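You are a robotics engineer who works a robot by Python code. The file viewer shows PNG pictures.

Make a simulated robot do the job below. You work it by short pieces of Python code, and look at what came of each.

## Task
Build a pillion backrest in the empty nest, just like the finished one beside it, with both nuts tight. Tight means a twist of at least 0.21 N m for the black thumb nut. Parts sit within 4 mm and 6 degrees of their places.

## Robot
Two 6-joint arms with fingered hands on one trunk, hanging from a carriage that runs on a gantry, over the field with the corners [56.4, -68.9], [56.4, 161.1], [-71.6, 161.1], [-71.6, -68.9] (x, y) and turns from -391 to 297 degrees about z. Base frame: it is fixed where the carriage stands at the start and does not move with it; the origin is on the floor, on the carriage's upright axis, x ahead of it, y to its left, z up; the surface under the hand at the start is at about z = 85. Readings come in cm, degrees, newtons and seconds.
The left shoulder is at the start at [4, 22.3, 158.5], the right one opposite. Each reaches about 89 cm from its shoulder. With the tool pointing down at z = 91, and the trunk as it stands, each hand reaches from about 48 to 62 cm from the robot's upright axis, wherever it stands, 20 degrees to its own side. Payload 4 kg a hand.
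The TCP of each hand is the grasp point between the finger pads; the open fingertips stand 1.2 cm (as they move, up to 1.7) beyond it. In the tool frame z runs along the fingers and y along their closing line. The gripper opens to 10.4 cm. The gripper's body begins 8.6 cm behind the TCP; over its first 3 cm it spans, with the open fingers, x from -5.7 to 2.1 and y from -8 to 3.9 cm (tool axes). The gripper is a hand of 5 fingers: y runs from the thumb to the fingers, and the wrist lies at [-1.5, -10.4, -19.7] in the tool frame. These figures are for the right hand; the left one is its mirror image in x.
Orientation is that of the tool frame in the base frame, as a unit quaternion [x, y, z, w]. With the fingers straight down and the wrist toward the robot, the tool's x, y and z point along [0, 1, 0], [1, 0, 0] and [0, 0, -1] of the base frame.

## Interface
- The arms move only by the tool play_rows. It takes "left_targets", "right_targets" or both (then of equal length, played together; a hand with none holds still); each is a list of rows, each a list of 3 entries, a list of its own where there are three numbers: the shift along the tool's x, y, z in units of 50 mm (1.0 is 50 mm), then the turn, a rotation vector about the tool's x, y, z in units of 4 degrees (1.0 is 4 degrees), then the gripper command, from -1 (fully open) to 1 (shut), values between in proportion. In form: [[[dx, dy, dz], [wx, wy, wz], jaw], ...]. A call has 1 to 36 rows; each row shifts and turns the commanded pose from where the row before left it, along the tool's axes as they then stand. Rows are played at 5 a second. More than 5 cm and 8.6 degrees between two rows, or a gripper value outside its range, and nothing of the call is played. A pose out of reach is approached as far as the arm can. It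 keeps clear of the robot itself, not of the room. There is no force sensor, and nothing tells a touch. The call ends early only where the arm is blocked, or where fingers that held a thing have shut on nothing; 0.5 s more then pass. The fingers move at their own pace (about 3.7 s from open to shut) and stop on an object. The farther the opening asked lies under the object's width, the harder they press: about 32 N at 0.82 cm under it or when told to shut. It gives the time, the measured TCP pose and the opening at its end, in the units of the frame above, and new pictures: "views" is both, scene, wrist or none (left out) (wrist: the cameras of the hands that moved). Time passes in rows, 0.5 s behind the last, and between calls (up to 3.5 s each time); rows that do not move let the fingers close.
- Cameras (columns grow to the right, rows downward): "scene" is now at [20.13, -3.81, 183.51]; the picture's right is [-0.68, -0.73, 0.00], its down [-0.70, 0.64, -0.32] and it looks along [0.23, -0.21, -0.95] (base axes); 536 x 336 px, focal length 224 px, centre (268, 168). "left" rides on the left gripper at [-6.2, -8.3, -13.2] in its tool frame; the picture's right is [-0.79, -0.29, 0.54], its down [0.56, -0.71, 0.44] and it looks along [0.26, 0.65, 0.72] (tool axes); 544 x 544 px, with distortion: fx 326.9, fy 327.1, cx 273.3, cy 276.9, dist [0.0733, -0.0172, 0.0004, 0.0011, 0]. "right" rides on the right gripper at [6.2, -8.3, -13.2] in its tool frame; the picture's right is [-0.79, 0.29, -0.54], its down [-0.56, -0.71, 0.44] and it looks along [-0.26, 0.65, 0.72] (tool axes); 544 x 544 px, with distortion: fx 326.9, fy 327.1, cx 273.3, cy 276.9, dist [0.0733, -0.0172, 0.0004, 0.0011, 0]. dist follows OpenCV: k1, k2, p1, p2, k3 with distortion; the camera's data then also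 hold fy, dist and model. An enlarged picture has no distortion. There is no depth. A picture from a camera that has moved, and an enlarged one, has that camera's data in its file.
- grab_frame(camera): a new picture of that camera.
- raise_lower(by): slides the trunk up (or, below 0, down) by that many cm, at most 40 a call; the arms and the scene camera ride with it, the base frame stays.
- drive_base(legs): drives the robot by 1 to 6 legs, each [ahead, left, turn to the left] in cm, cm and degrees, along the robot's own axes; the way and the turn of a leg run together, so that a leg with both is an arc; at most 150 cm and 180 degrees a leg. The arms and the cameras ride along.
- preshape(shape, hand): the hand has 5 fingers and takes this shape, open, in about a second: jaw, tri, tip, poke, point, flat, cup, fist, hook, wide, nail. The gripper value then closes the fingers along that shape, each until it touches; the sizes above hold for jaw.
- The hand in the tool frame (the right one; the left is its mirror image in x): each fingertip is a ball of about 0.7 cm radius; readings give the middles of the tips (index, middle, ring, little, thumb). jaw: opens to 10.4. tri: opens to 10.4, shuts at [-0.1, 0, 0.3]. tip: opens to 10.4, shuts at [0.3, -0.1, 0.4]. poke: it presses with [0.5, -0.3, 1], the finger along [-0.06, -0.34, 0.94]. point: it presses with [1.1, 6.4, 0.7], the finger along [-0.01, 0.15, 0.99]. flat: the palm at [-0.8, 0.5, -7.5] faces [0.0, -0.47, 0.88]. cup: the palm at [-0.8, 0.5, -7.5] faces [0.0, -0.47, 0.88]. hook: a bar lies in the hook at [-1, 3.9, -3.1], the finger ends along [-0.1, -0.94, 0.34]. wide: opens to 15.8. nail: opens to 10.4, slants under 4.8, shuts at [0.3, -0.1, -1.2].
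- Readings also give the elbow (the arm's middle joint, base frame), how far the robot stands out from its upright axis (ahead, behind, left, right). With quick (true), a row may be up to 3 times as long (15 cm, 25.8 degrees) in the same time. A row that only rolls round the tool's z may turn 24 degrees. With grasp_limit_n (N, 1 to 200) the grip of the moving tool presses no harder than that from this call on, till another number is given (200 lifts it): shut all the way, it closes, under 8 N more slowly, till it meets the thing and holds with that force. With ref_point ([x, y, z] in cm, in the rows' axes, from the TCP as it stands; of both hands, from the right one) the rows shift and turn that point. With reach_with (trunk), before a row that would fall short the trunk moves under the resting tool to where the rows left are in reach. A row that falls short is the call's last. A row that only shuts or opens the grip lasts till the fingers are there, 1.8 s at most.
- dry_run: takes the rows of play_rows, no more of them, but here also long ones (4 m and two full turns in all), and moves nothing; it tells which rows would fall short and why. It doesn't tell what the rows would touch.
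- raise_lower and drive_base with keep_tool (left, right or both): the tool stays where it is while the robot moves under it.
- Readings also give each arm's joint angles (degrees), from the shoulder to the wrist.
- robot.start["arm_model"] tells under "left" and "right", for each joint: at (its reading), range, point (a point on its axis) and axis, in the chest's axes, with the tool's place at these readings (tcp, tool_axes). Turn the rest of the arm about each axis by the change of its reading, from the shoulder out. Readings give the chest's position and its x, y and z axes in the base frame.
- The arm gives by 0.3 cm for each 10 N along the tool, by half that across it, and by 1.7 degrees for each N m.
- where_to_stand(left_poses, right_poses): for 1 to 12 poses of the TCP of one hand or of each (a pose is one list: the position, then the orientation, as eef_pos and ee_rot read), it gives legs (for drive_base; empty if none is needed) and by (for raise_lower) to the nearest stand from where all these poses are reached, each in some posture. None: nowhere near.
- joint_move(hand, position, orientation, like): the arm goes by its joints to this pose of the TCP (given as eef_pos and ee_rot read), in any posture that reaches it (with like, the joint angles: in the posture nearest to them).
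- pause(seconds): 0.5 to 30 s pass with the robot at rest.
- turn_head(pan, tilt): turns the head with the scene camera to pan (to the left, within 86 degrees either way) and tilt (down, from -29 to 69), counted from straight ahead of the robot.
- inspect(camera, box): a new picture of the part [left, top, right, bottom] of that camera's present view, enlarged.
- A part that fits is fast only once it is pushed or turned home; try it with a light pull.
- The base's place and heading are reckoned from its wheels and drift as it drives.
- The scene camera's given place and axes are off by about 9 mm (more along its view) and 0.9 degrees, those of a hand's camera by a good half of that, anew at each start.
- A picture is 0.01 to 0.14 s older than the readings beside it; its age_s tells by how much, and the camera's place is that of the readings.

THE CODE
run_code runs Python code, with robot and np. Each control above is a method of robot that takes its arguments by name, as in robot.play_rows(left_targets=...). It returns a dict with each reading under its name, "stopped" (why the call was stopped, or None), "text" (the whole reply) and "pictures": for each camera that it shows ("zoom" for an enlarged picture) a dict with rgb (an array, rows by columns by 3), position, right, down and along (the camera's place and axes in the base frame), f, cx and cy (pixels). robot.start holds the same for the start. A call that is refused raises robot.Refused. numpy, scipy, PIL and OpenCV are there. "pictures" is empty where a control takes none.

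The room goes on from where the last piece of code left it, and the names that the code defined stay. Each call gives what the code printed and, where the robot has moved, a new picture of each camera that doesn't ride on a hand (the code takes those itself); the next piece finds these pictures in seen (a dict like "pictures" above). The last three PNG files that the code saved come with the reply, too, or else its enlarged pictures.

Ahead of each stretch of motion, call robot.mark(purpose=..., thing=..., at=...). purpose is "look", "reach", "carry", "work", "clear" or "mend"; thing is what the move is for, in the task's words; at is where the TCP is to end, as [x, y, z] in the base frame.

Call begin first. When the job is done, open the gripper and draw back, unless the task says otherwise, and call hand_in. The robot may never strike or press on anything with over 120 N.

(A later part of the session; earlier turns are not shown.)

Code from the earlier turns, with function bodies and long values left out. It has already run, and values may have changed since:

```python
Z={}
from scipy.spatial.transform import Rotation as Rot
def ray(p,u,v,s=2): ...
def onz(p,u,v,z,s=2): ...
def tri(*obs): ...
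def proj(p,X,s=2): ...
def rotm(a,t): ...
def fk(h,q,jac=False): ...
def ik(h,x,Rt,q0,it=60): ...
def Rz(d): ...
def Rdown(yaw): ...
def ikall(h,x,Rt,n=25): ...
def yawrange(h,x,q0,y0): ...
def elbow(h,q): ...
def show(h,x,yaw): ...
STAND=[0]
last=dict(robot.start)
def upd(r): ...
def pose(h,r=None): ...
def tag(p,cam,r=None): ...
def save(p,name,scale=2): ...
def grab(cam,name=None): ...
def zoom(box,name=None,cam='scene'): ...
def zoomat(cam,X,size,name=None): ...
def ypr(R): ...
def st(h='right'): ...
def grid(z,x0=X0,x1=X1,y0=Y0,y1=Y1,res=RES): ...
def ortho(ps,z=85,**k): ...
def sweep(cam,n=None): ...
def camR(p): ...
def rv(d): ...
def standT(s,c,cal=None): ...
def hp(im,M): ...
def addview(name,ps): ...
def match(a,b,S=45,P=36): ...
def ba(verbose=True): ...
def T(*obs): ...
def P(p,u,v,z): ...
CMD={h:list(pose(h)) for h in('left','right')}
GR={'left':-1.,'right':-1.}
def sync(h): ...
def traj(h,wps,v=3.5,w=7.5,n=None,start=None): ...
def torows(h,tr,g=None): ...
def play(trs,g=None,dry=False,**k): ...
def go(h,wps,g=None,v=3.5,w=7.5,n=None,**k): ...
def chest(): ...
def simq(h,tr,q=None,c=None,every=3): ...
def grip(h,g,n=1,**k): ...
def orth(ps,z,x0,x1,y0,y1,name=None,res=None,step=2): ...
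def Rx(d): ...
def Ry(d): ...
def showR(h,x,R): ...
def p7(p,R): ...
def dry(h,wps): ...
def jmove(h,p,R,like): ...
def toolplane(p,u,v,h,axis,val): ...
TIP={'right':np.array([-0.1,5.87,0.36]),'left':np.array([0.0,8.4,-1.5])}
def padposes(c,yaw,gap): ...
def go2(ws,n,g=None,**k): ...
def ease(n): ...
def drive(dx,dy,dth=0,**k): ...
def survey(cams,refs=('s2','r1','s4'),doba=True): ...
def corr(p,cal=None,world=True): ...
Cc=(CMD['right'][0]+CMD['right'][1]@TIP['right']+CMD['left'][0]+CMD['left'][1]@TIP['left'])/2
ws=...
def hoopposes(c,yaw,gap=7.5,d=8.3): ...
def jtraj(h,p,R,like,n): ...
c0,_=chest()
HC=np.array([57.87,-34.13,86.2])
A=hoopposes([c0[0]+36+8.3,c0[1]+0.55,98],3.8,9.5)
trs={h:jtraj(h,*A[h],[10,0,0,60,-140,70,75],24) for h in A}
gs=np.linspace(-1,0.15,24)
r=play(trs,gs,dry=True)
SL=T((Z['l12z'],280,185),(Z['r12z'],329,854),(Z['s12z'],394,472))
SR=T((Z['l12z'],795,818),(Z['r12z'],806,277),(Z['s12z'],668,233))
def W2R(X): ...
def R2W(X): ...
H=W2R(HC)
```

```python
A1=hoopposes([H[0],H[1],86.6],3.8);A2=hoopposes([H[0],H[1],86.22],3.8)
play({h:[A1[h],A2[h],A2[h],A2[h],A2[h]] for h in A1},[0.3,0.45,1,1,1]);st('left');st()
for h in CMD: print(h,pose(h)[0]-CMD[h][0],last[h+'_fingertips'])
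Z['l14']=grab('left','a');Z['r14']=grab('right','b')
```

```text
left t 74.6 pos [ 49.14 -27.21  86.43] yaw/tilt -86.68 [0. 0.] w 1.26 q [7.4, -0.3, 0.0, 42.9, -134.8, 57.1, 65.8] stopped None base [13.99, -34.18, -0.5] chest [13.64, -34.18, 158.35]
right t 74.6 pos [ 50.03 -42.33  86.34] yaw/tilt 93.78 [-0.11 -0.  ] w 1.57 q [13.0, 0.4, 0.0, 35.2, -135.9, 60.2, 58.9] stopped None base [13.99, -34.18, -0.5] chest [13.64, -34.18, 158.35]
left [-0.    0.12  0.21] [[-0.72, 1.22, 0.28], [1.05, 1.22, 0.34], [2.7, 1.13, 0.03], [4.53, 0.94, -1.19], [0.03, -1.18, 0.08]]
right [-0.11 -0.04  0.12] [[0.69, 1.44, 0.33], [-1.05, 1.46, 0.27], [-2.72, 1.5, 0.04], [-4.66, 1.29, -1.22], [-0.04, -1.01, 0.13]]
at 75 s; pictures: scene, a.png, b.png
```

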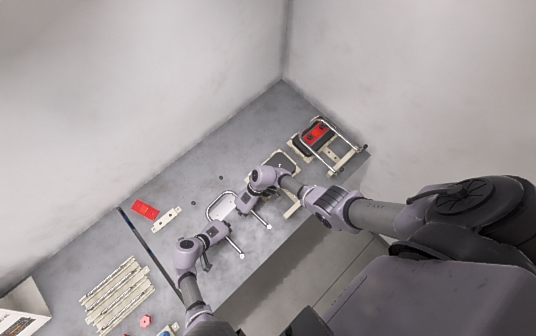

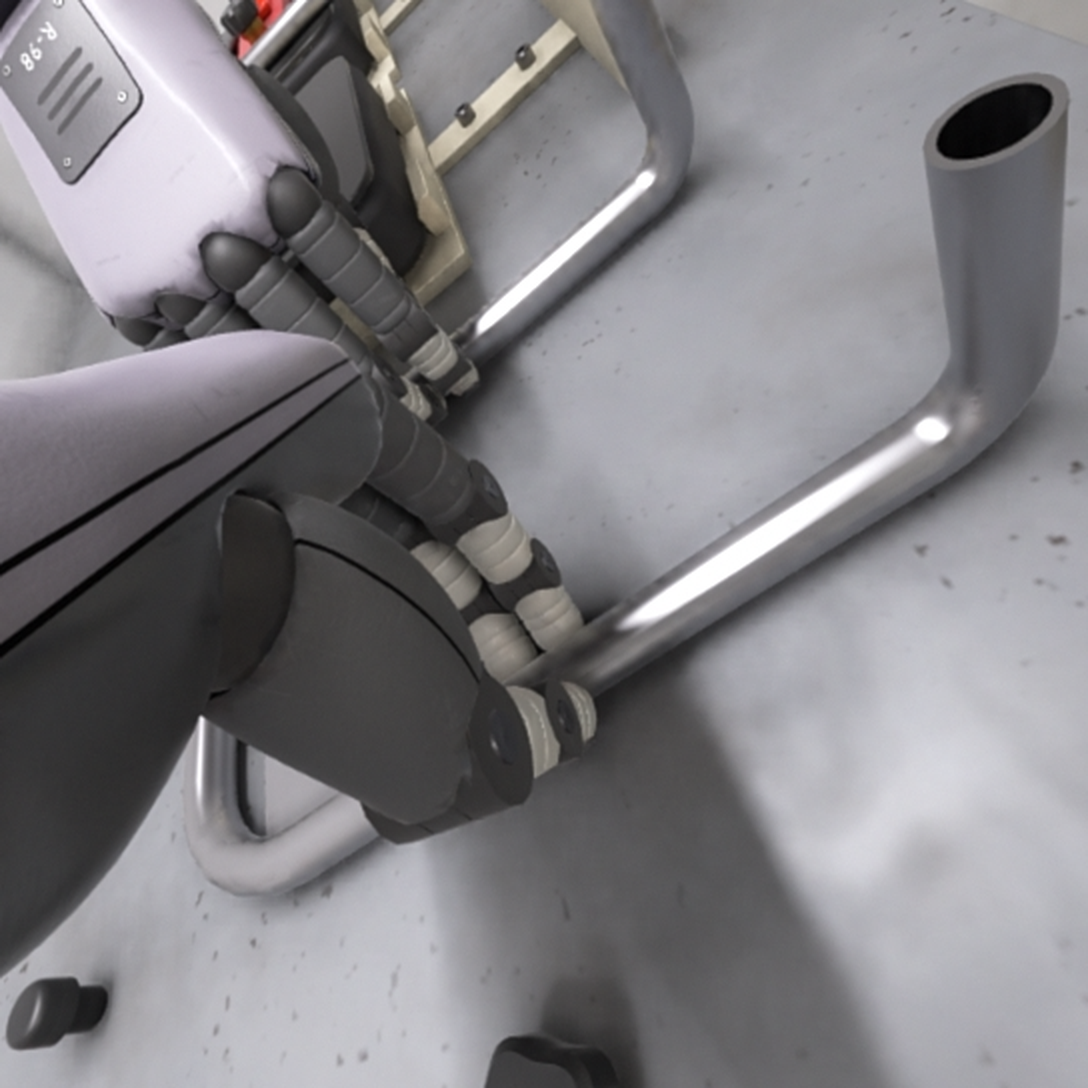

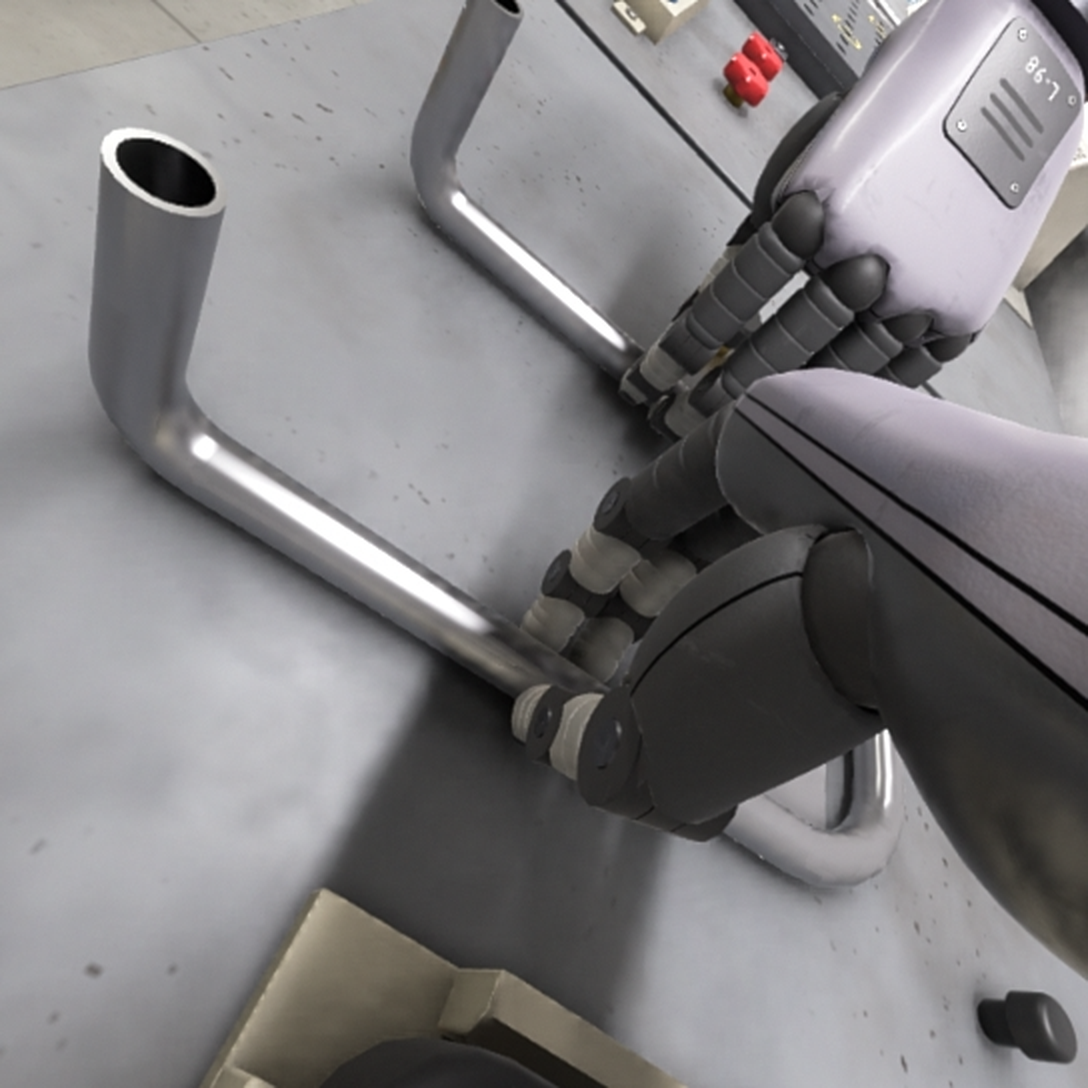

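```python
A3=hoopposes([H[0],H[1],85.85],3.8)
play({h:[A2[h],A3[h],A3[h]] for h in A1},[0.52,0.52,0.52])
for h in CMD: st(h);print(h,pose(h)[0]-CMD[h][0],last[h+'_fingertips'])
play({h:[A3[h],A3[h],A3[h]] for h in A1},[1,1,1])
for h in CMD: st(h);print(h,pose(h)[0]-CMD[h][0],last[h+'_fingertips'])
Z['l14']=grab('left','a');Z['r14']=grab('right','b')
```

```text
left t 76.5 pos [ 49.17 -27.24  86.11] yaw/tilt -86.44 [ 0.35 -0.1 ] w 2.52 q [7.7, -0.4, 0.0, 42.1, -135.0, 56.5, 65.9] stopped None base [13.99, -34.18, -0.5] chest [13.67, -34.18, 158.36]
left [0.03 0.09 0.26] [[-0.67, 2.09, 0.37], [1.0, 1.9, 0.39], [2.81, 1.99, 0.07], [4.72, 2.03, -1.21], [-0.12, -2.07, 0.27]]
right t 76.5 pos [ 50.36 -42.28  86.23] yaw/tilt 93.67 [-0.12  0.11] w 2.46 q [13.5, 0.3, 0.0, 34.2, -135.7, 59.7, 58.8] stopped None base [13.99, -34.18, -0.5] chest [13.67, -34.18, 158.36]
right [0.22 0.01 0.38] [[0.76, 1.72, 0.4], [-0.96, 1.81, 0.3], [-2.8, 2.06, 0.03], [-4.65, 2.09, -1.21], [0.07, -1.92, 0.32]]
left t 78.7 pos [ 49.34 -27.09  86.3 ] yaw/tilt -86.45 [ 0.35 -0.22] w 0.84 q [7.7, -0.3, 0.0, 42.3, -135.0, 56.5, 65.9] stopped None base [13.99, -34.18, -0.5] chest [13.69, -34.19, 158.34]
left [0.2  0.24 0.45] [[-0.75, 1.4, 0.27], [0.98, 1.4, 0.32], [2.68, 1.47, -0.01], [4.47, 0.98, -1.08], [0.14, -0.9, 0.27]]
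right t 78.7 pos [ 50.45 -42.33  86.29] yaw/tilt 93.78 [-0.46 -0.02] w 0.75 q [13.3, 0.4, 0.0, 34.8, -136.1, 59.9, 59.1] stopped None base [13.99, -34.18, -0.5] chest [13.69, -34.19, 158.34]
right [ 0.31 -0.04  0.44] [[0.73, 1.44, 0.42], [-1.02, 1.53, 0.42], [-2.67, 1.5, 0.04], [-4.5, 1.15, -1.2], [0.15, -0.96, 0.34]]
at 79 s; pictures: scene, a.png, b.png
```

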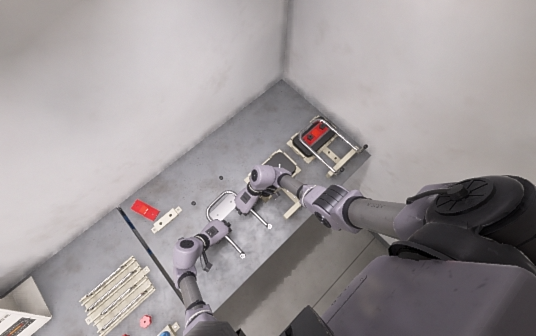

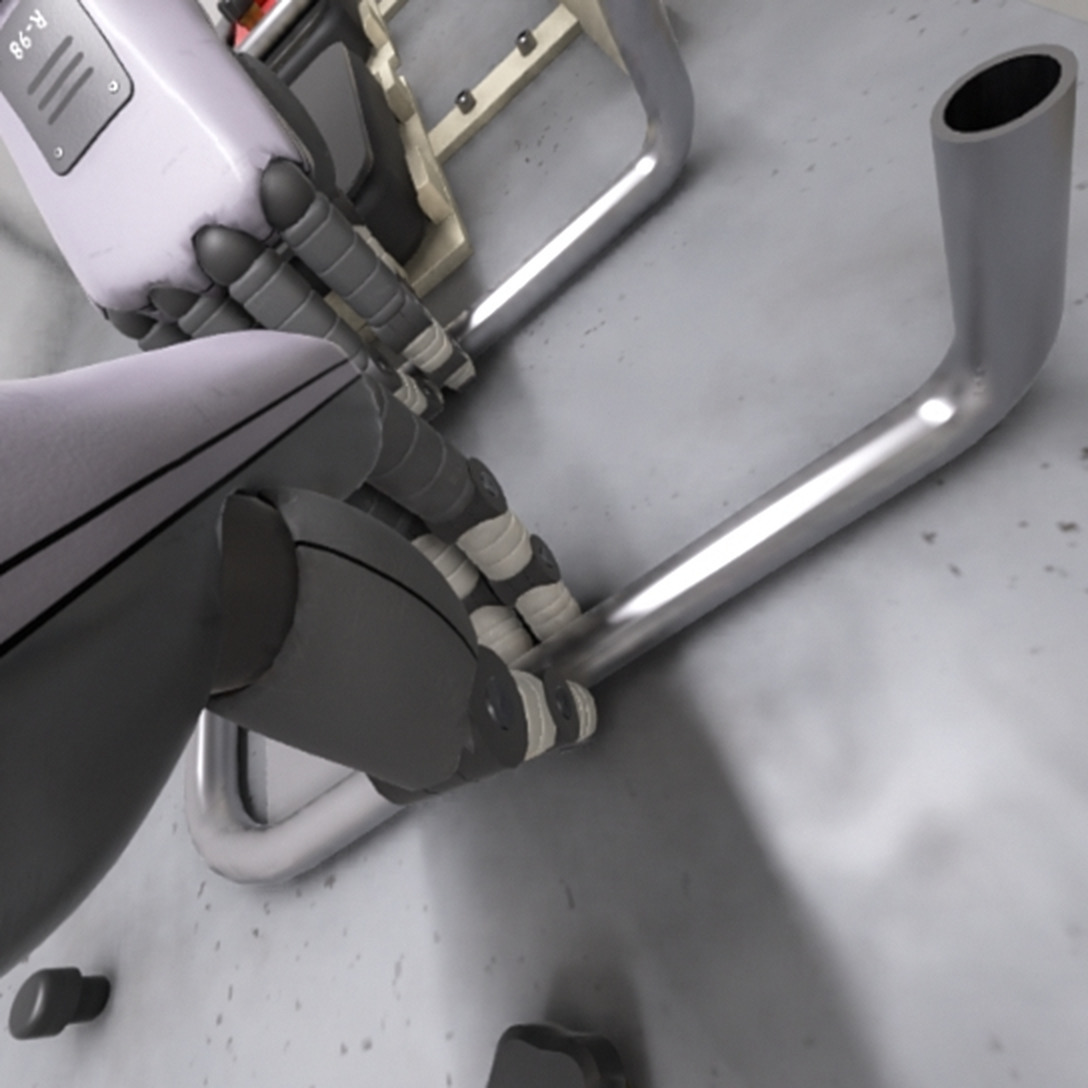

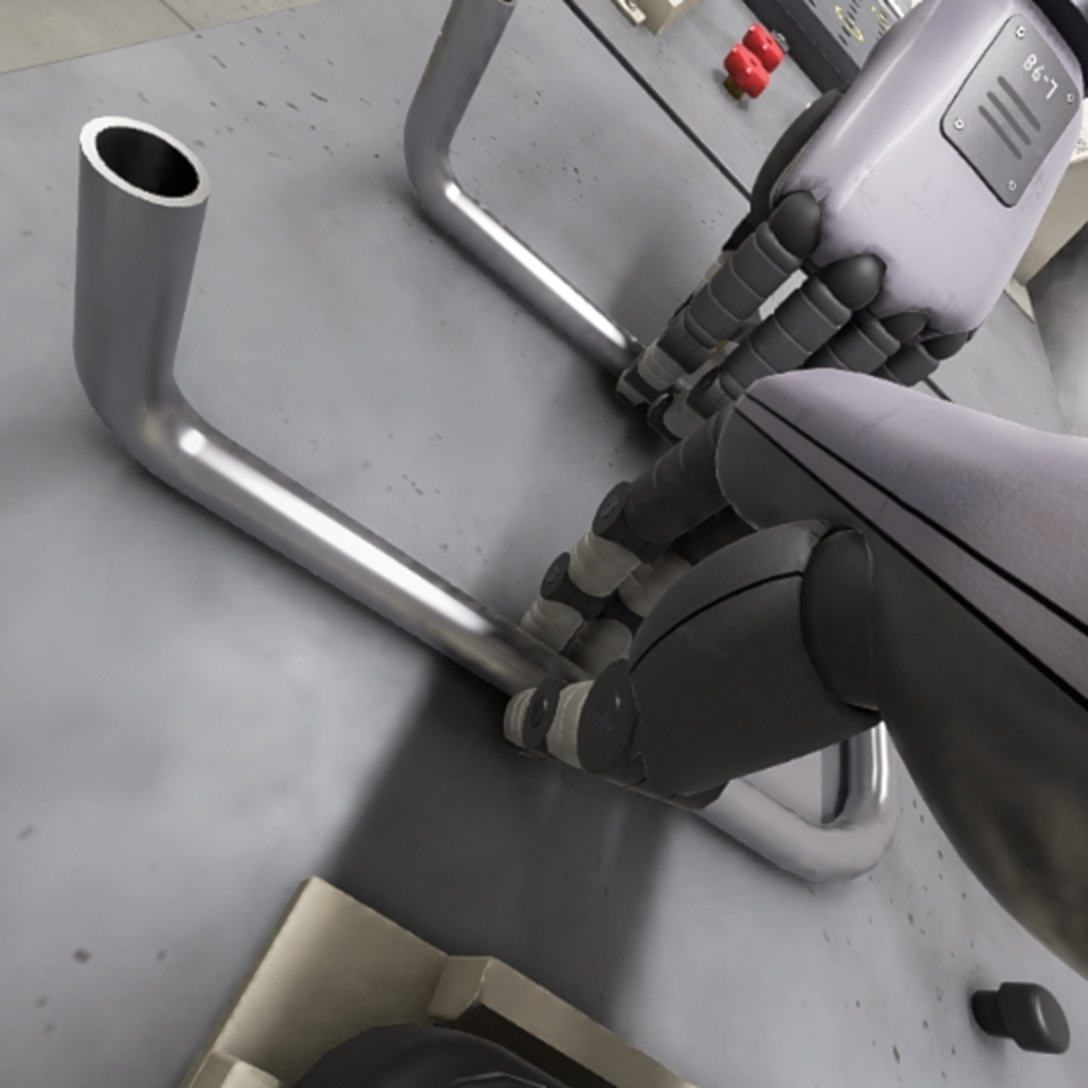

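```python
robot.mark(purpose='carry',thing='chrome hoop',at=[46.1,-67.5,91.1])
ws=[hoopposes([H[0]+0.1,H[1],z],3.8) for z in(86.2,86.6,87.2,87.8)]
play({h:[w[h] for w in ws] for h in A1})
for h in CMD: st(h);print(h,pose(h)[0]-CMD[h][0],last[h+'_fingertips'])
Z['l15']=grab('left','a');Z['r15']=grab('right','b')
```

```text
left t 80.0 pos [ 49.09 -27.13  87.78] yaw/tilt -86.33 [0.34 0.01] w 0.77 q [5.4, -0.1, 0.0, 48.8, -136.5, 59.9, 69.4] stopped None base [13.99, -34.18, -0.5] chest [13.64, -34.18, 158.34]
left [-0.15  0.2  -0.02] [[-0.67, 1.34, 0.38], [1.05, 1.52, 0.4], [2.62, 1.22, 0.0], [4.47, 0.98, -1.08], [0.14, -0.9, 0.27]]
right t 80.0 pos [ 50.15 -42.32  87.69] yaw/tilt 93.67 [-0.35  0.1 ] w 0.73 q [10.5, 0.6, 0.0, 42.5, -137.6, 63.7, 62.8] stopped None base [13.99, -34.18, -0.5] chest [13.64, -34.18, 158.34]
right [-0.09 -0.03 -0.11] [[0.73, 1.44, 0.42], [-1.02, 1.53, 0.42], [-2.64, 1.26, -0.14], [-4.5, 1.15, -1.2], [0.02, -1.02, 0.28]]
at 80 s; pictures: scene, a.png, b.png
```

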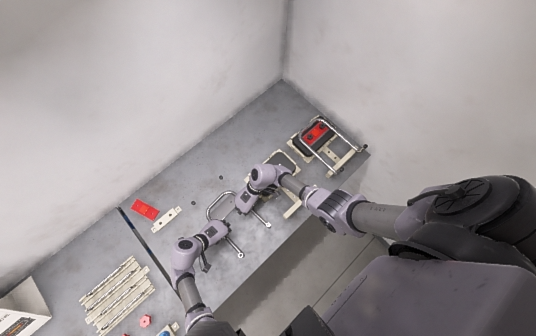

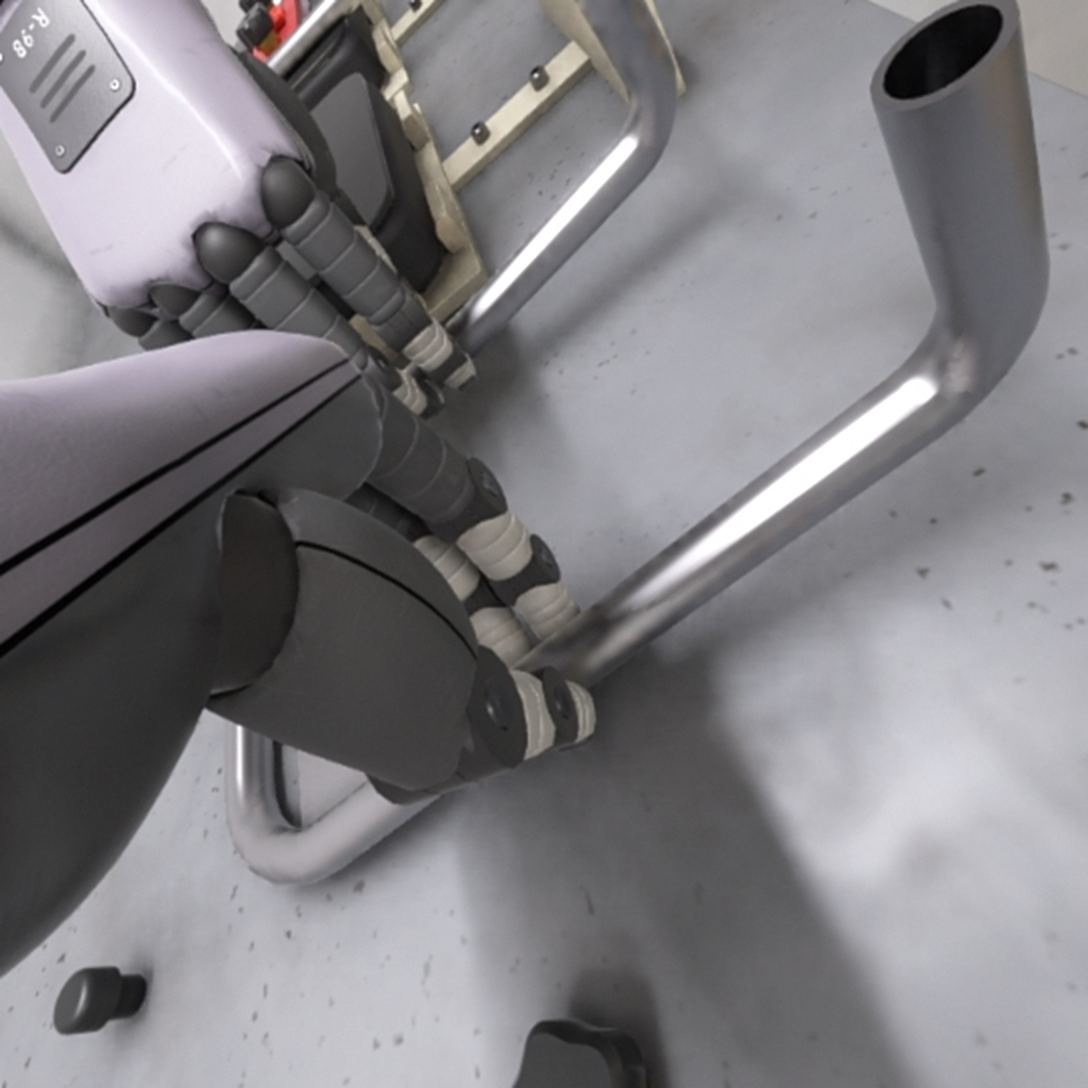

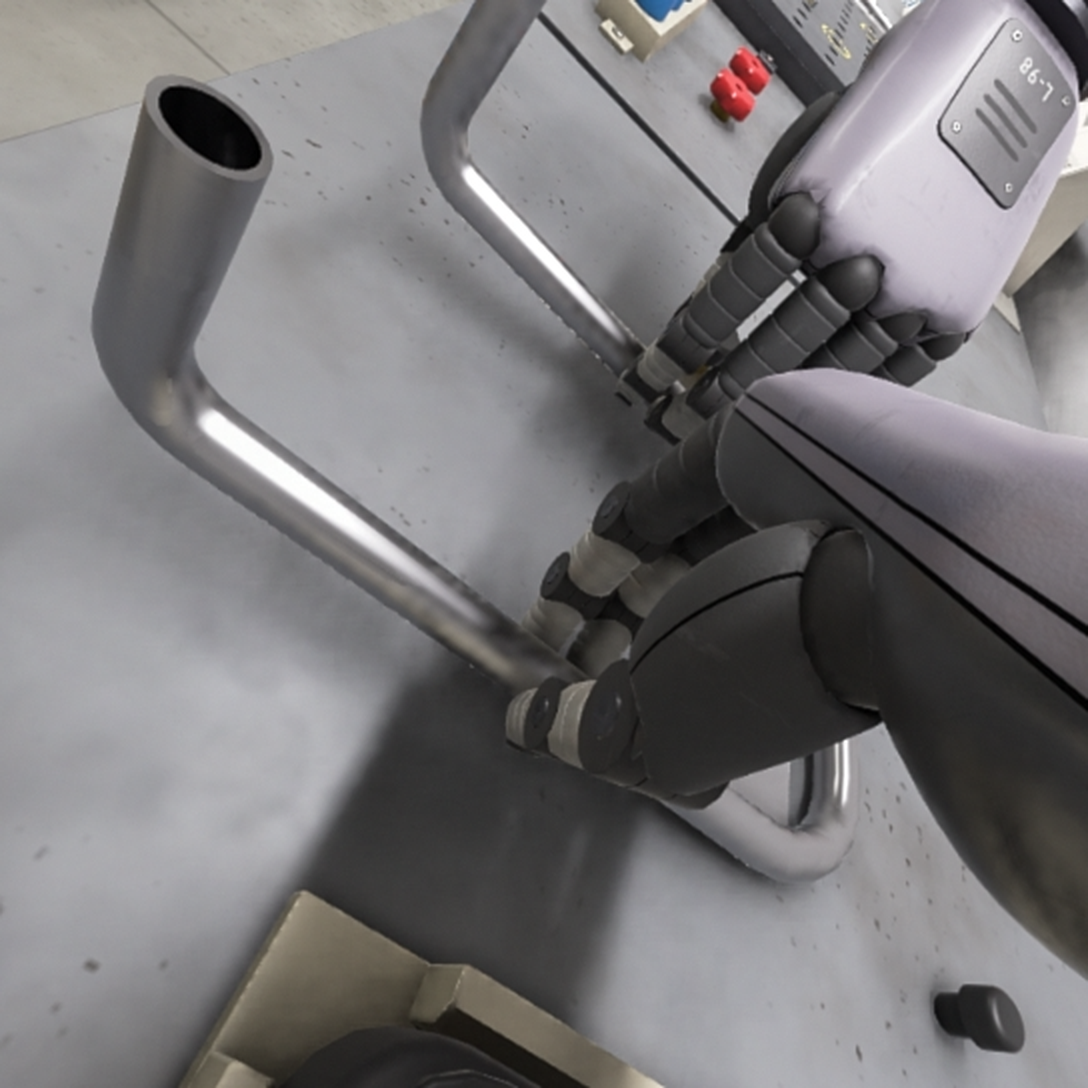

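```python
Z['s15']=zoomat('scene',[50,-34.5,88],125,'a')
for k,uv in (('r14',(145,161)),('r15',(209,128))):
    x=toolplane(Z[k],*uv,'right',1,0.1);print(k,x,np.degrees(np.arctan2(-(x[2]-0.4),x[0])),np.hypot(x[2]-.4,x[0]))
for k,uv in (('l14',(1003,93)),('l15',(944,52))):
    x=toolplane(Z[k],*uv,'left',1,0.1);print(k,x,np.degrees(np.arctan2(-(x[2]-0.4),-x[0])),np.hypot(x[2]-.4,x[0]))
```

```text
r14 [12.12  0.1  -5.45] 25.780483083019615 13.4562556809507
r15 [11.33  0.1  -6.81] 32.48113969475045 13.428973732477534
l14 [-11.74   0.1   -5.89] 28.19682954661335 13.322052991989663
l15 [-11.09   0.1   -6.92] 33.44216240687087 13.287938036486096
at 80 s; pictures: a.png
```

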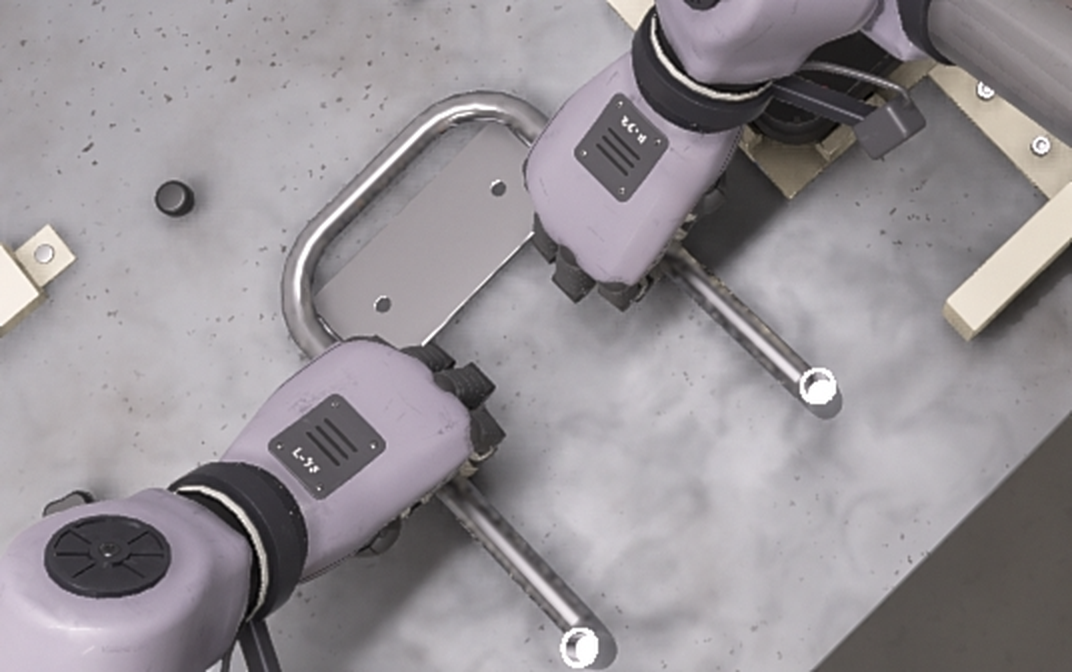

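```python
ws=[hoopposes([H[0]+0.2,H[1],z],3.8) for z in(88.2,88.8,89.3)]
play({h:[w[h] for w in ws] for h in A1})
for h in CMD: st(h);print(h,pose(h)[0]-CMD[h][0],last[h+'_fingertips'])
Z['l16']=grab('left','a');Z['r16']=grab('right','b')
```

```text
left t 81.1 pos [ 49.24 -27.11  89.42] yaw/tilt -86.45 [0.34 0.01] w 0.77 q [3.9, 0.0, 0.0, 54.2, -137.9, 62.8, 72.3] stopped None base [13.99, -34.18, -0.5] chest [13.63, -34.18, 158.34]
left [-0.1   0.22  0.12] [[-0.67, 1.34, 0.38], [0.98, 1.41, 0.47], [2.71, 1.2, -0.15], [4.47, 0.98, -1.08], [0.06, -0.97, 0.33]]
right t 81.1 pos [ 50.28 -42.35  89.14] yaw/tilt 93.67 [-0.23  0.11] w 0.74 q [8.8, 0.8, 0.0, 48.0, -138.6, 66.7, 65.5] stopped None base [13.99, -34.18, -0.5] chest [13.63, -34.18, 158.34]
right [-0.06 -0.06 -0.16] [[0.73, 1.44, 0.42], [-1.02, 1.53, 0.42], [-2.64, 1.26, -0.14], [-4.5, 1.15, -1.2], [0.09, -0.99, 0.29]]
at 81 s; pictures: scene, a.png, b.png
```

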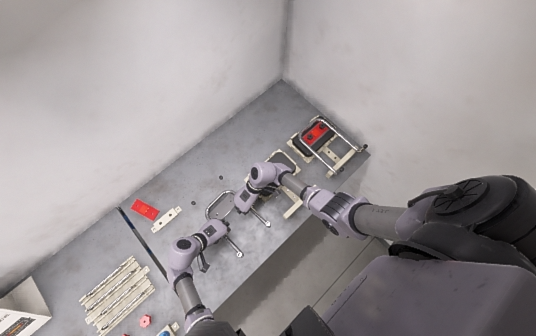

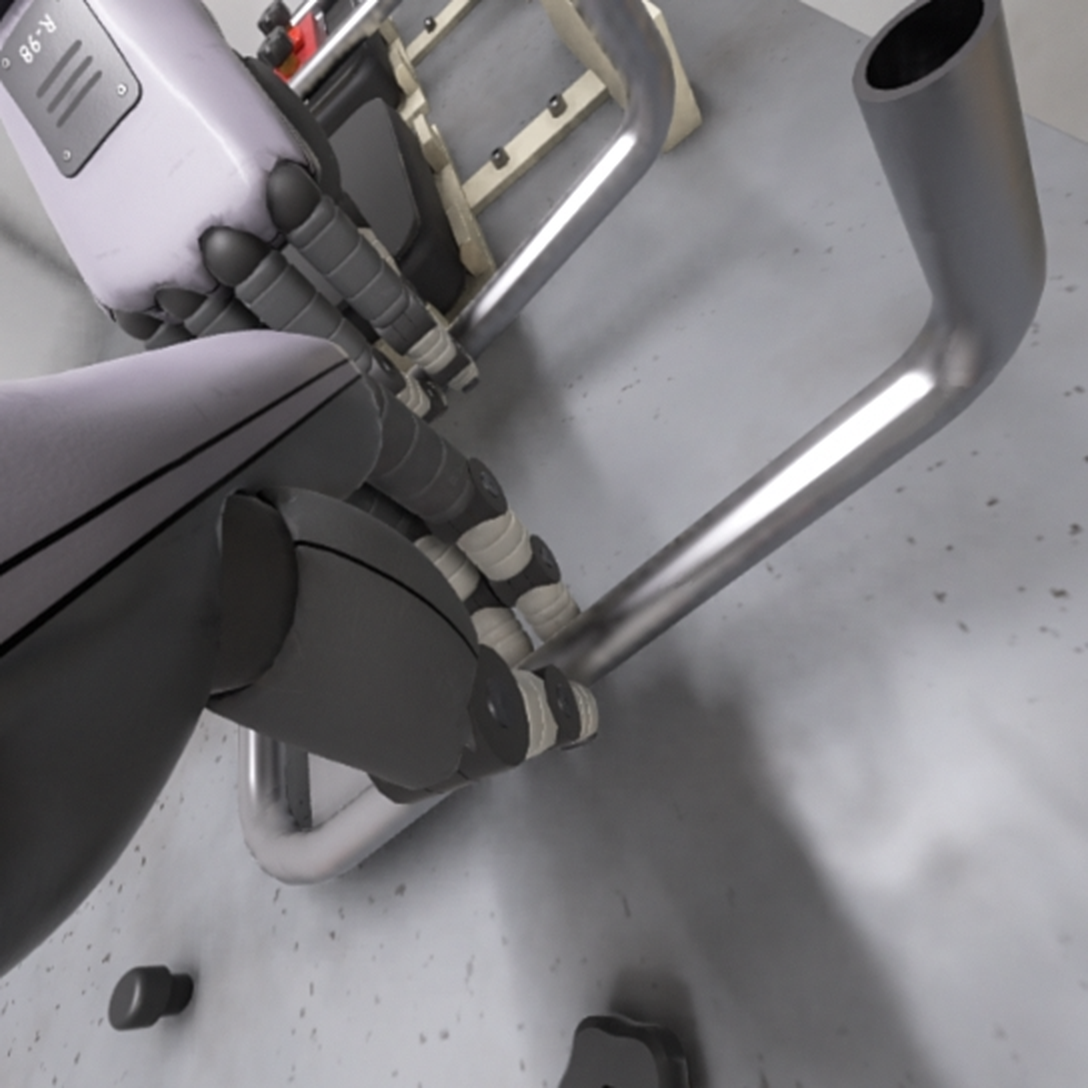

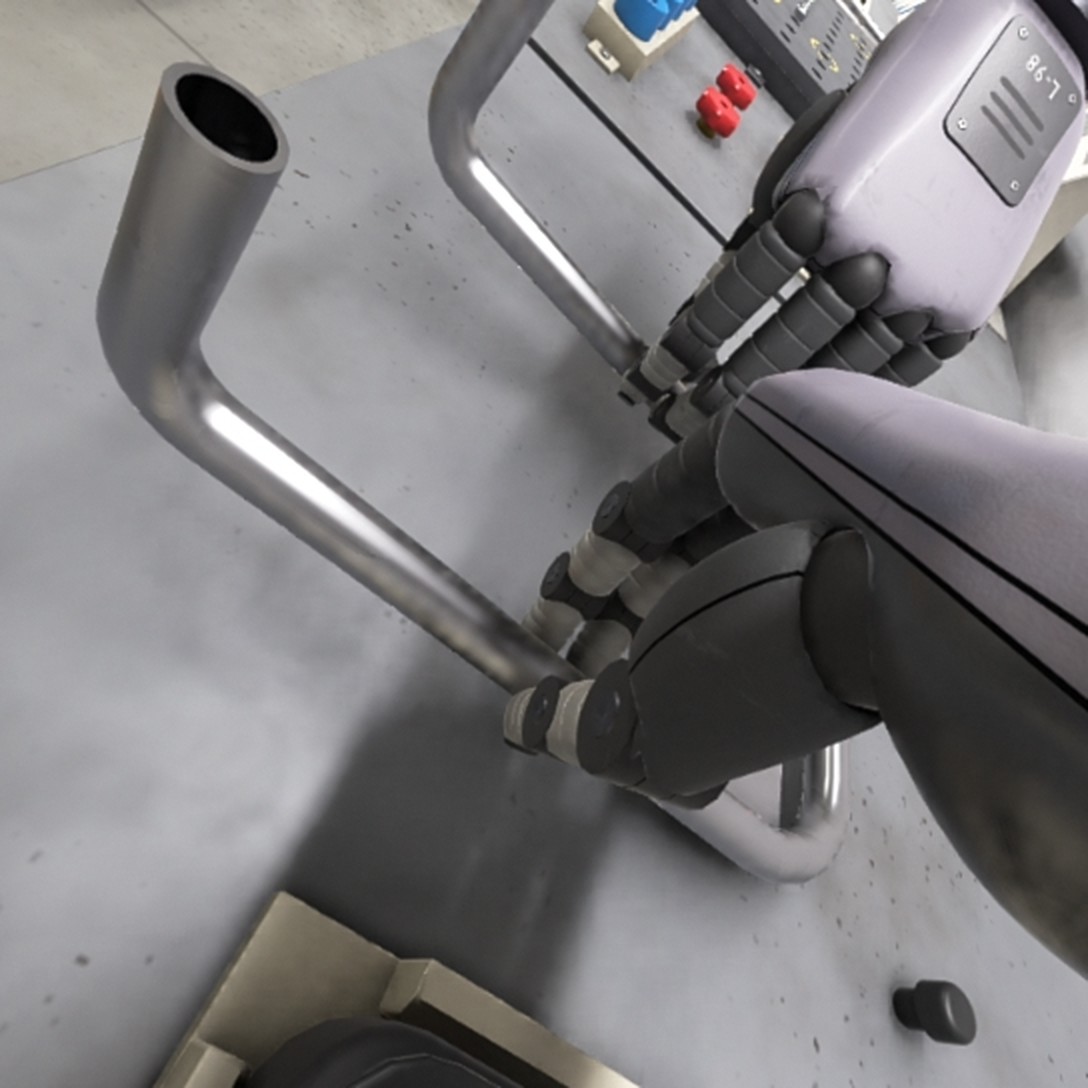

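```python
def hoop2(g,yaw,pitch,roll=0):
    Q=Rz(yaw)@Rx(roll)@Ry(-pitch)
    return {h:(np.array(g)+Q@np.array([0,s*7.5,0]),Q@Rdown(-s*90)) for h,s in(('right',-1),('left',1))}
G=(CMD['left'][0]+CMD['right'][0])/2
ws=[hoop2(G+[-1.0*t,0,7.2*t],3.8*(1-t),7.5*t) for t in ease(9)]
trs={h:[w[h] for w in ws] for h in A1};r=play(trs,dry=True)
if r['text'].startswith('every row'):
    play(trs)
    for h in CMD: st(h);print(h,pose(h)[0]-CMD[h][0],last[h+'_fingertips'])
    Z['r17']=grab('right','b')
```

```text
every row is in reach
left fingertips at the last pose, as now bent (base frame): [[48.2, -28.8, 96.1], [49.9, -28.8, 96.3], [51.5, -28.6, 97.1], [53.1, -28.4, 98.4], [48.9, -26.4, 96.2]]
right fingertips at the last pose, as now bent (base frame): [[48.2, -40.9, 96.0], [49.9, -40.8, 96.2], [51.5, -41.0, 97.0], [53.1, -41.2, 98.3], [48.8, -43.3, 96.2]]
left t 83.4 pos [ 48.94 -27.42  96.64] yaw/tilt -90.11 [ 0.11 -7.45] w 0.34 q [-5.1, -0.1, 0.0, 79.2, -140.9, 71.4, 75.7] stopped None base [13.99, -34.18, -0.5] chest [13.66, -34.18, 158.35]
left [ 0.1  -0.11  0.14] [[-0.68, 1.18, 0.29], [1.04, 0.88, 0.26], [2.62, 0.85, -0.03], [4.46, 0.9, -1.27], [-0.07, 0.02, 0.01]]
right t 83.4 pos [ 48.85 -42.38  96.51] yaw/tilt 90.24 [ 0.25 -7.45] w 0.64 q [-4.8, 1.3, 0.0, 78.6, -139.0, 71.8, 74.6] stopped None base [13.99, -34.18, -0.5] chest [13.66, -34.18, 158.35]
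right [ 0.01 -0.07  0.01] [[0.7, 1.15, 0.36], [-1.09, 0.85, 0.11], [-2.62, 0.67, -0.19], [-4.47, 1.0, -1.22], [0.1, 0.7, -0.15]]
at 83 s; pictures: scene, b.png
```

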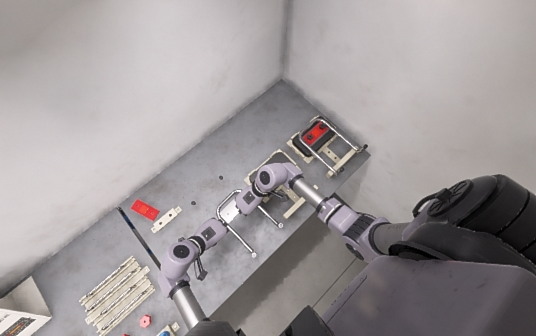

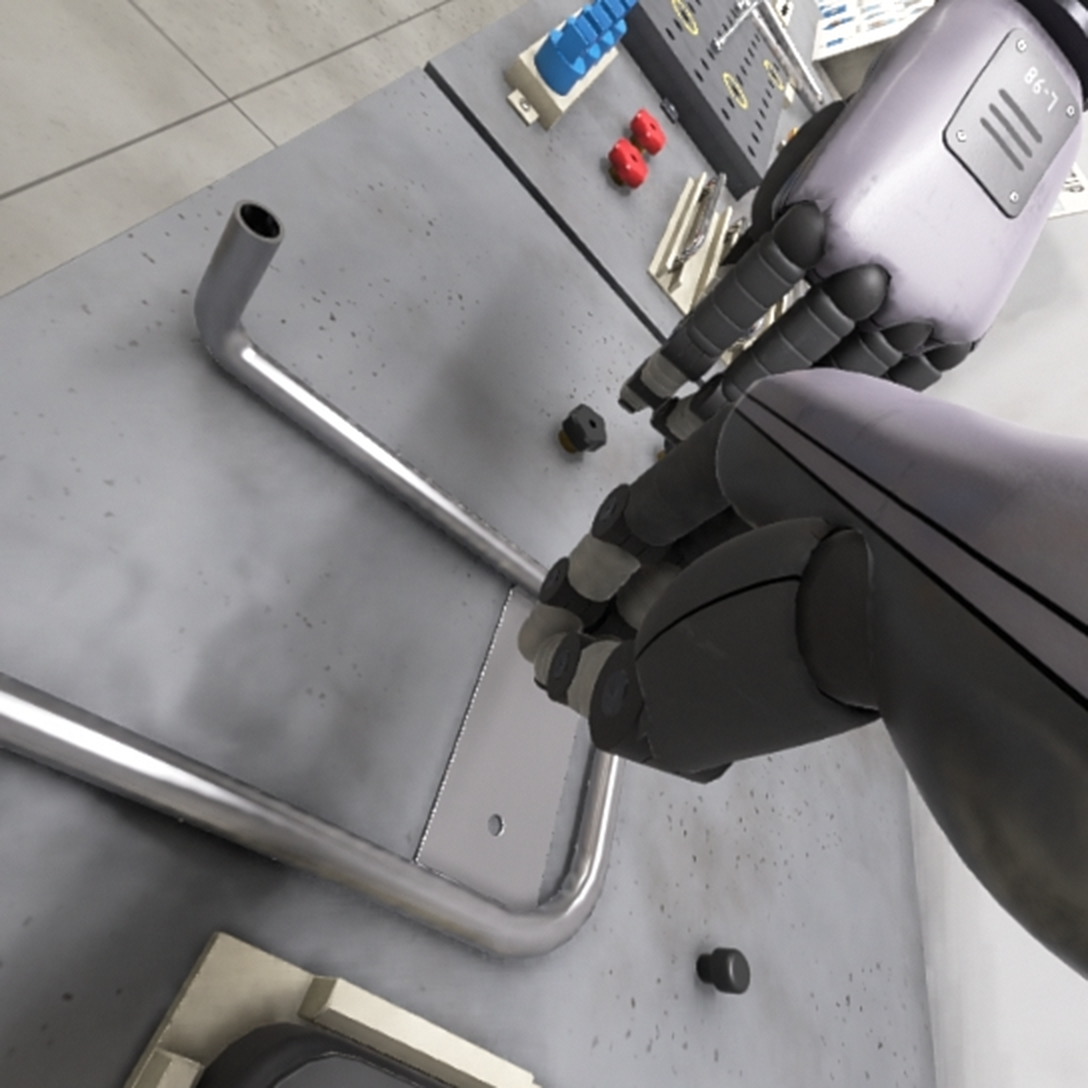

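```python
robot.mark(purpose='mend',thing='chrome hoop',at=[49.5,-42,85.5])
upd(robot.preshape(shape='nail',hand='right'));print(last['right_fingertips'],last['right_width'],last['stopped']);GR['right']=-1.
Z['r18']=grab('right','a');Z['l18']=grab('left','b');Z['s18']=zoomat('scene',[48,-34.5,88],125,'c')
```

```text
[[1.09, 5.48, 0.34], [-1.02, -0.52, -4.6], [-2.55, -0.91, -5.14], [-4.18, -1.15, -5.91], [0.05, -5.66, 0.16]] 9.79 None
at 84 s; pictures: scene, a.png, b.png, c.png
```

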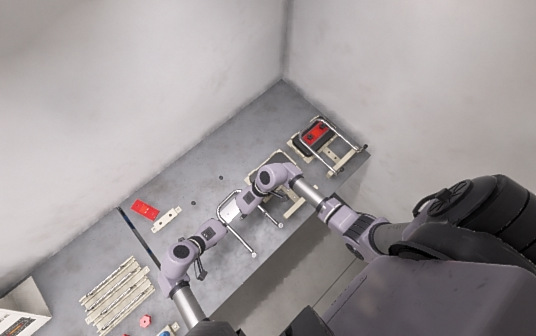

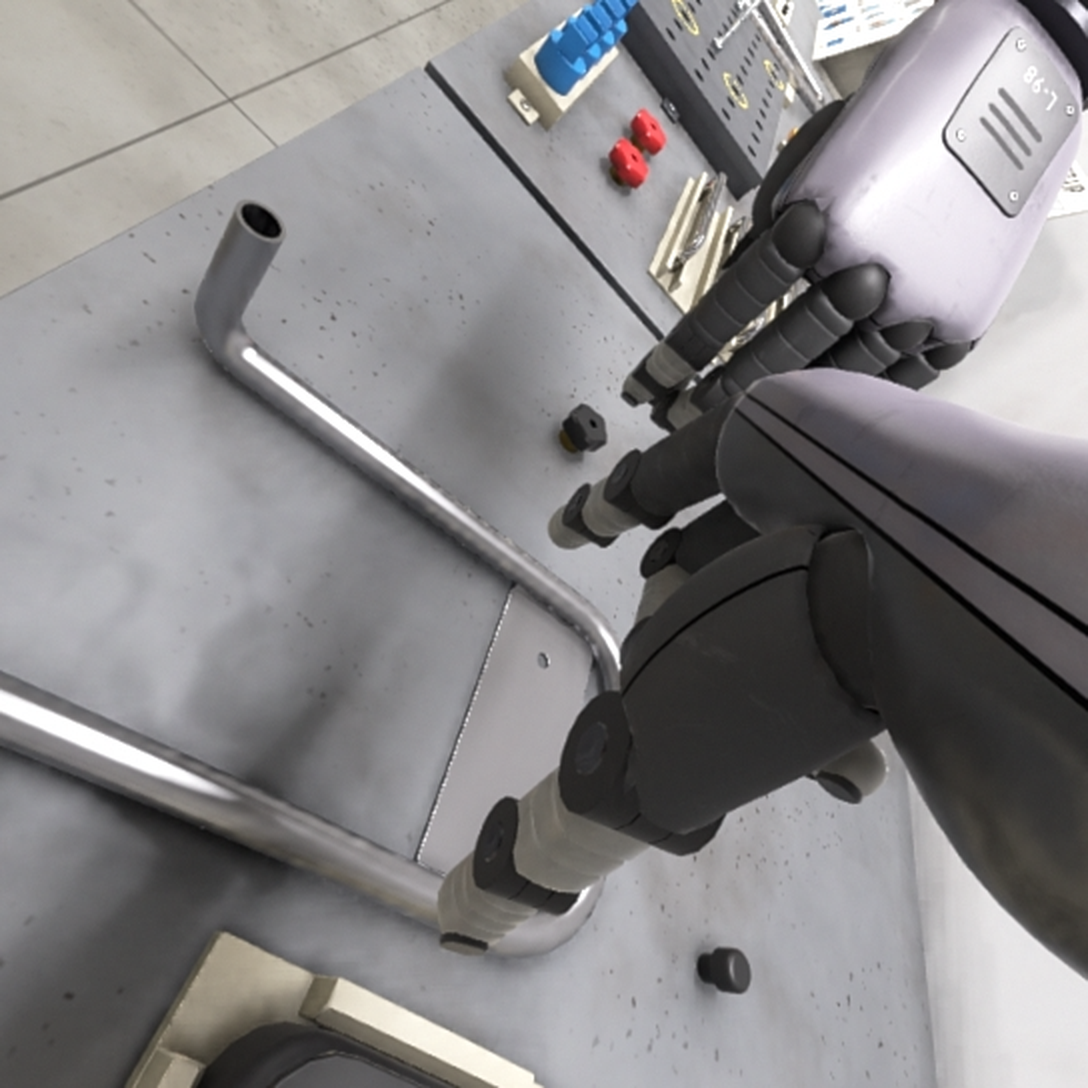

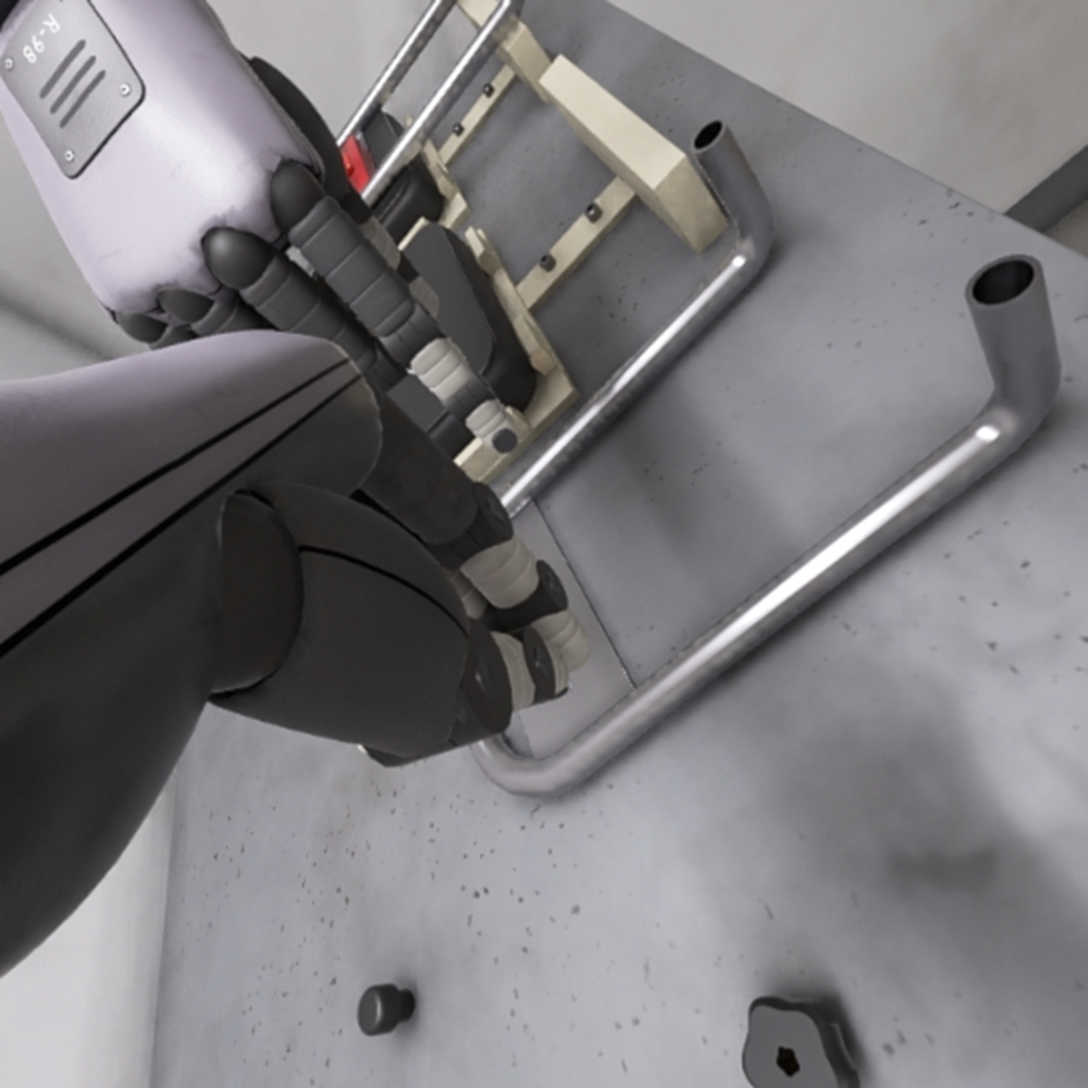

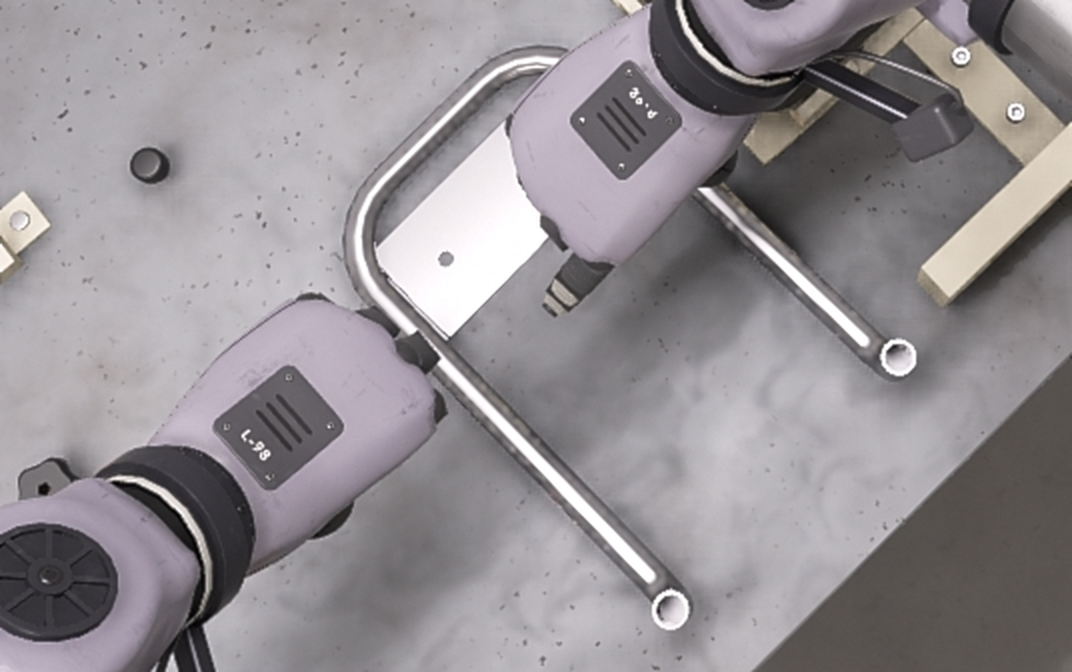

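```python
survey(['scene','left','right'],refs=('s2','s12','r1'))
hl=T((Z['r18'],543,660),(Z['s18'],446,259));hr=P(Z['r17'],495,824,85.35)
el=T((Z['r18'],259,221),(Z['l18'],1004,281),(Z['s18'],671,609));er=T((Z['l18'],710,135),(Z['s18'],898,357))
print(hl,hr,el,er)
yaw=np.degrees(np.arctan2(er[0][0]-el[0][0],el[0][1]-er[0][1]));print(yaw,(el[0]+er[0])/2+Rz(yaw)@[20,0,0])
```

```text
s13 [741, 895, 328]
l13 [243, 174, 119, 207]
r13 [133, 161, 68, 160, 113]
rms 0.011 zt 85.03 0.03
scene [ 0.75  0.69  0.04  0.73 -0.48  0.02] sd [0.04 0.03 0.1  0.03 0.03 0.04]
left [-0.16  0.36 -0.02 -0.46  0.48  0.13] sd [0.03 0.03 0.04 0.03 0.03 0.04]
right [-0.27 -0.08 -0.79 -0.03  0.36 -0.06] sd [0.03 0.02 0.04 0.03 0.03 0.04]
stand 2 [ 0.01  0.11 -0.02] [0.04 0.06 0.05]
stand 3 [-0.03  0.14 -0.02] [0.07 0.08 0.05]
stand 4 [-0.03  0.14 -0.02] [0.05 0.05 0.05]
view r12 [ 0.04 -0.04 -0.05 -0.04  0.01 -0.02]
view s13 [-0.01 -0.01  0.01  0.02  0.   -0.02]
view l13 [-0.01 -0.03 -0.02 -0.03  0.06 -0.05]
view r13 [ 0.07  0.01 -0.01  0.02  0.12  0.03]
(array([ 54.85, -33.75,  85.35]), np.float64(0.01)) [ 55.2  -41.8   85.35] (array([ 34.71, -31.57,  91.98]), np.float64(0.03)) (array([ 35.68, -46.46,  91.97]), np.float64(0.04))
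3.7222618729957304 [ 55.15 -37.72  91.98]
at 84 s; pictures: 330_zoom.png, 331_zoom.png, 332_zoom.png
```

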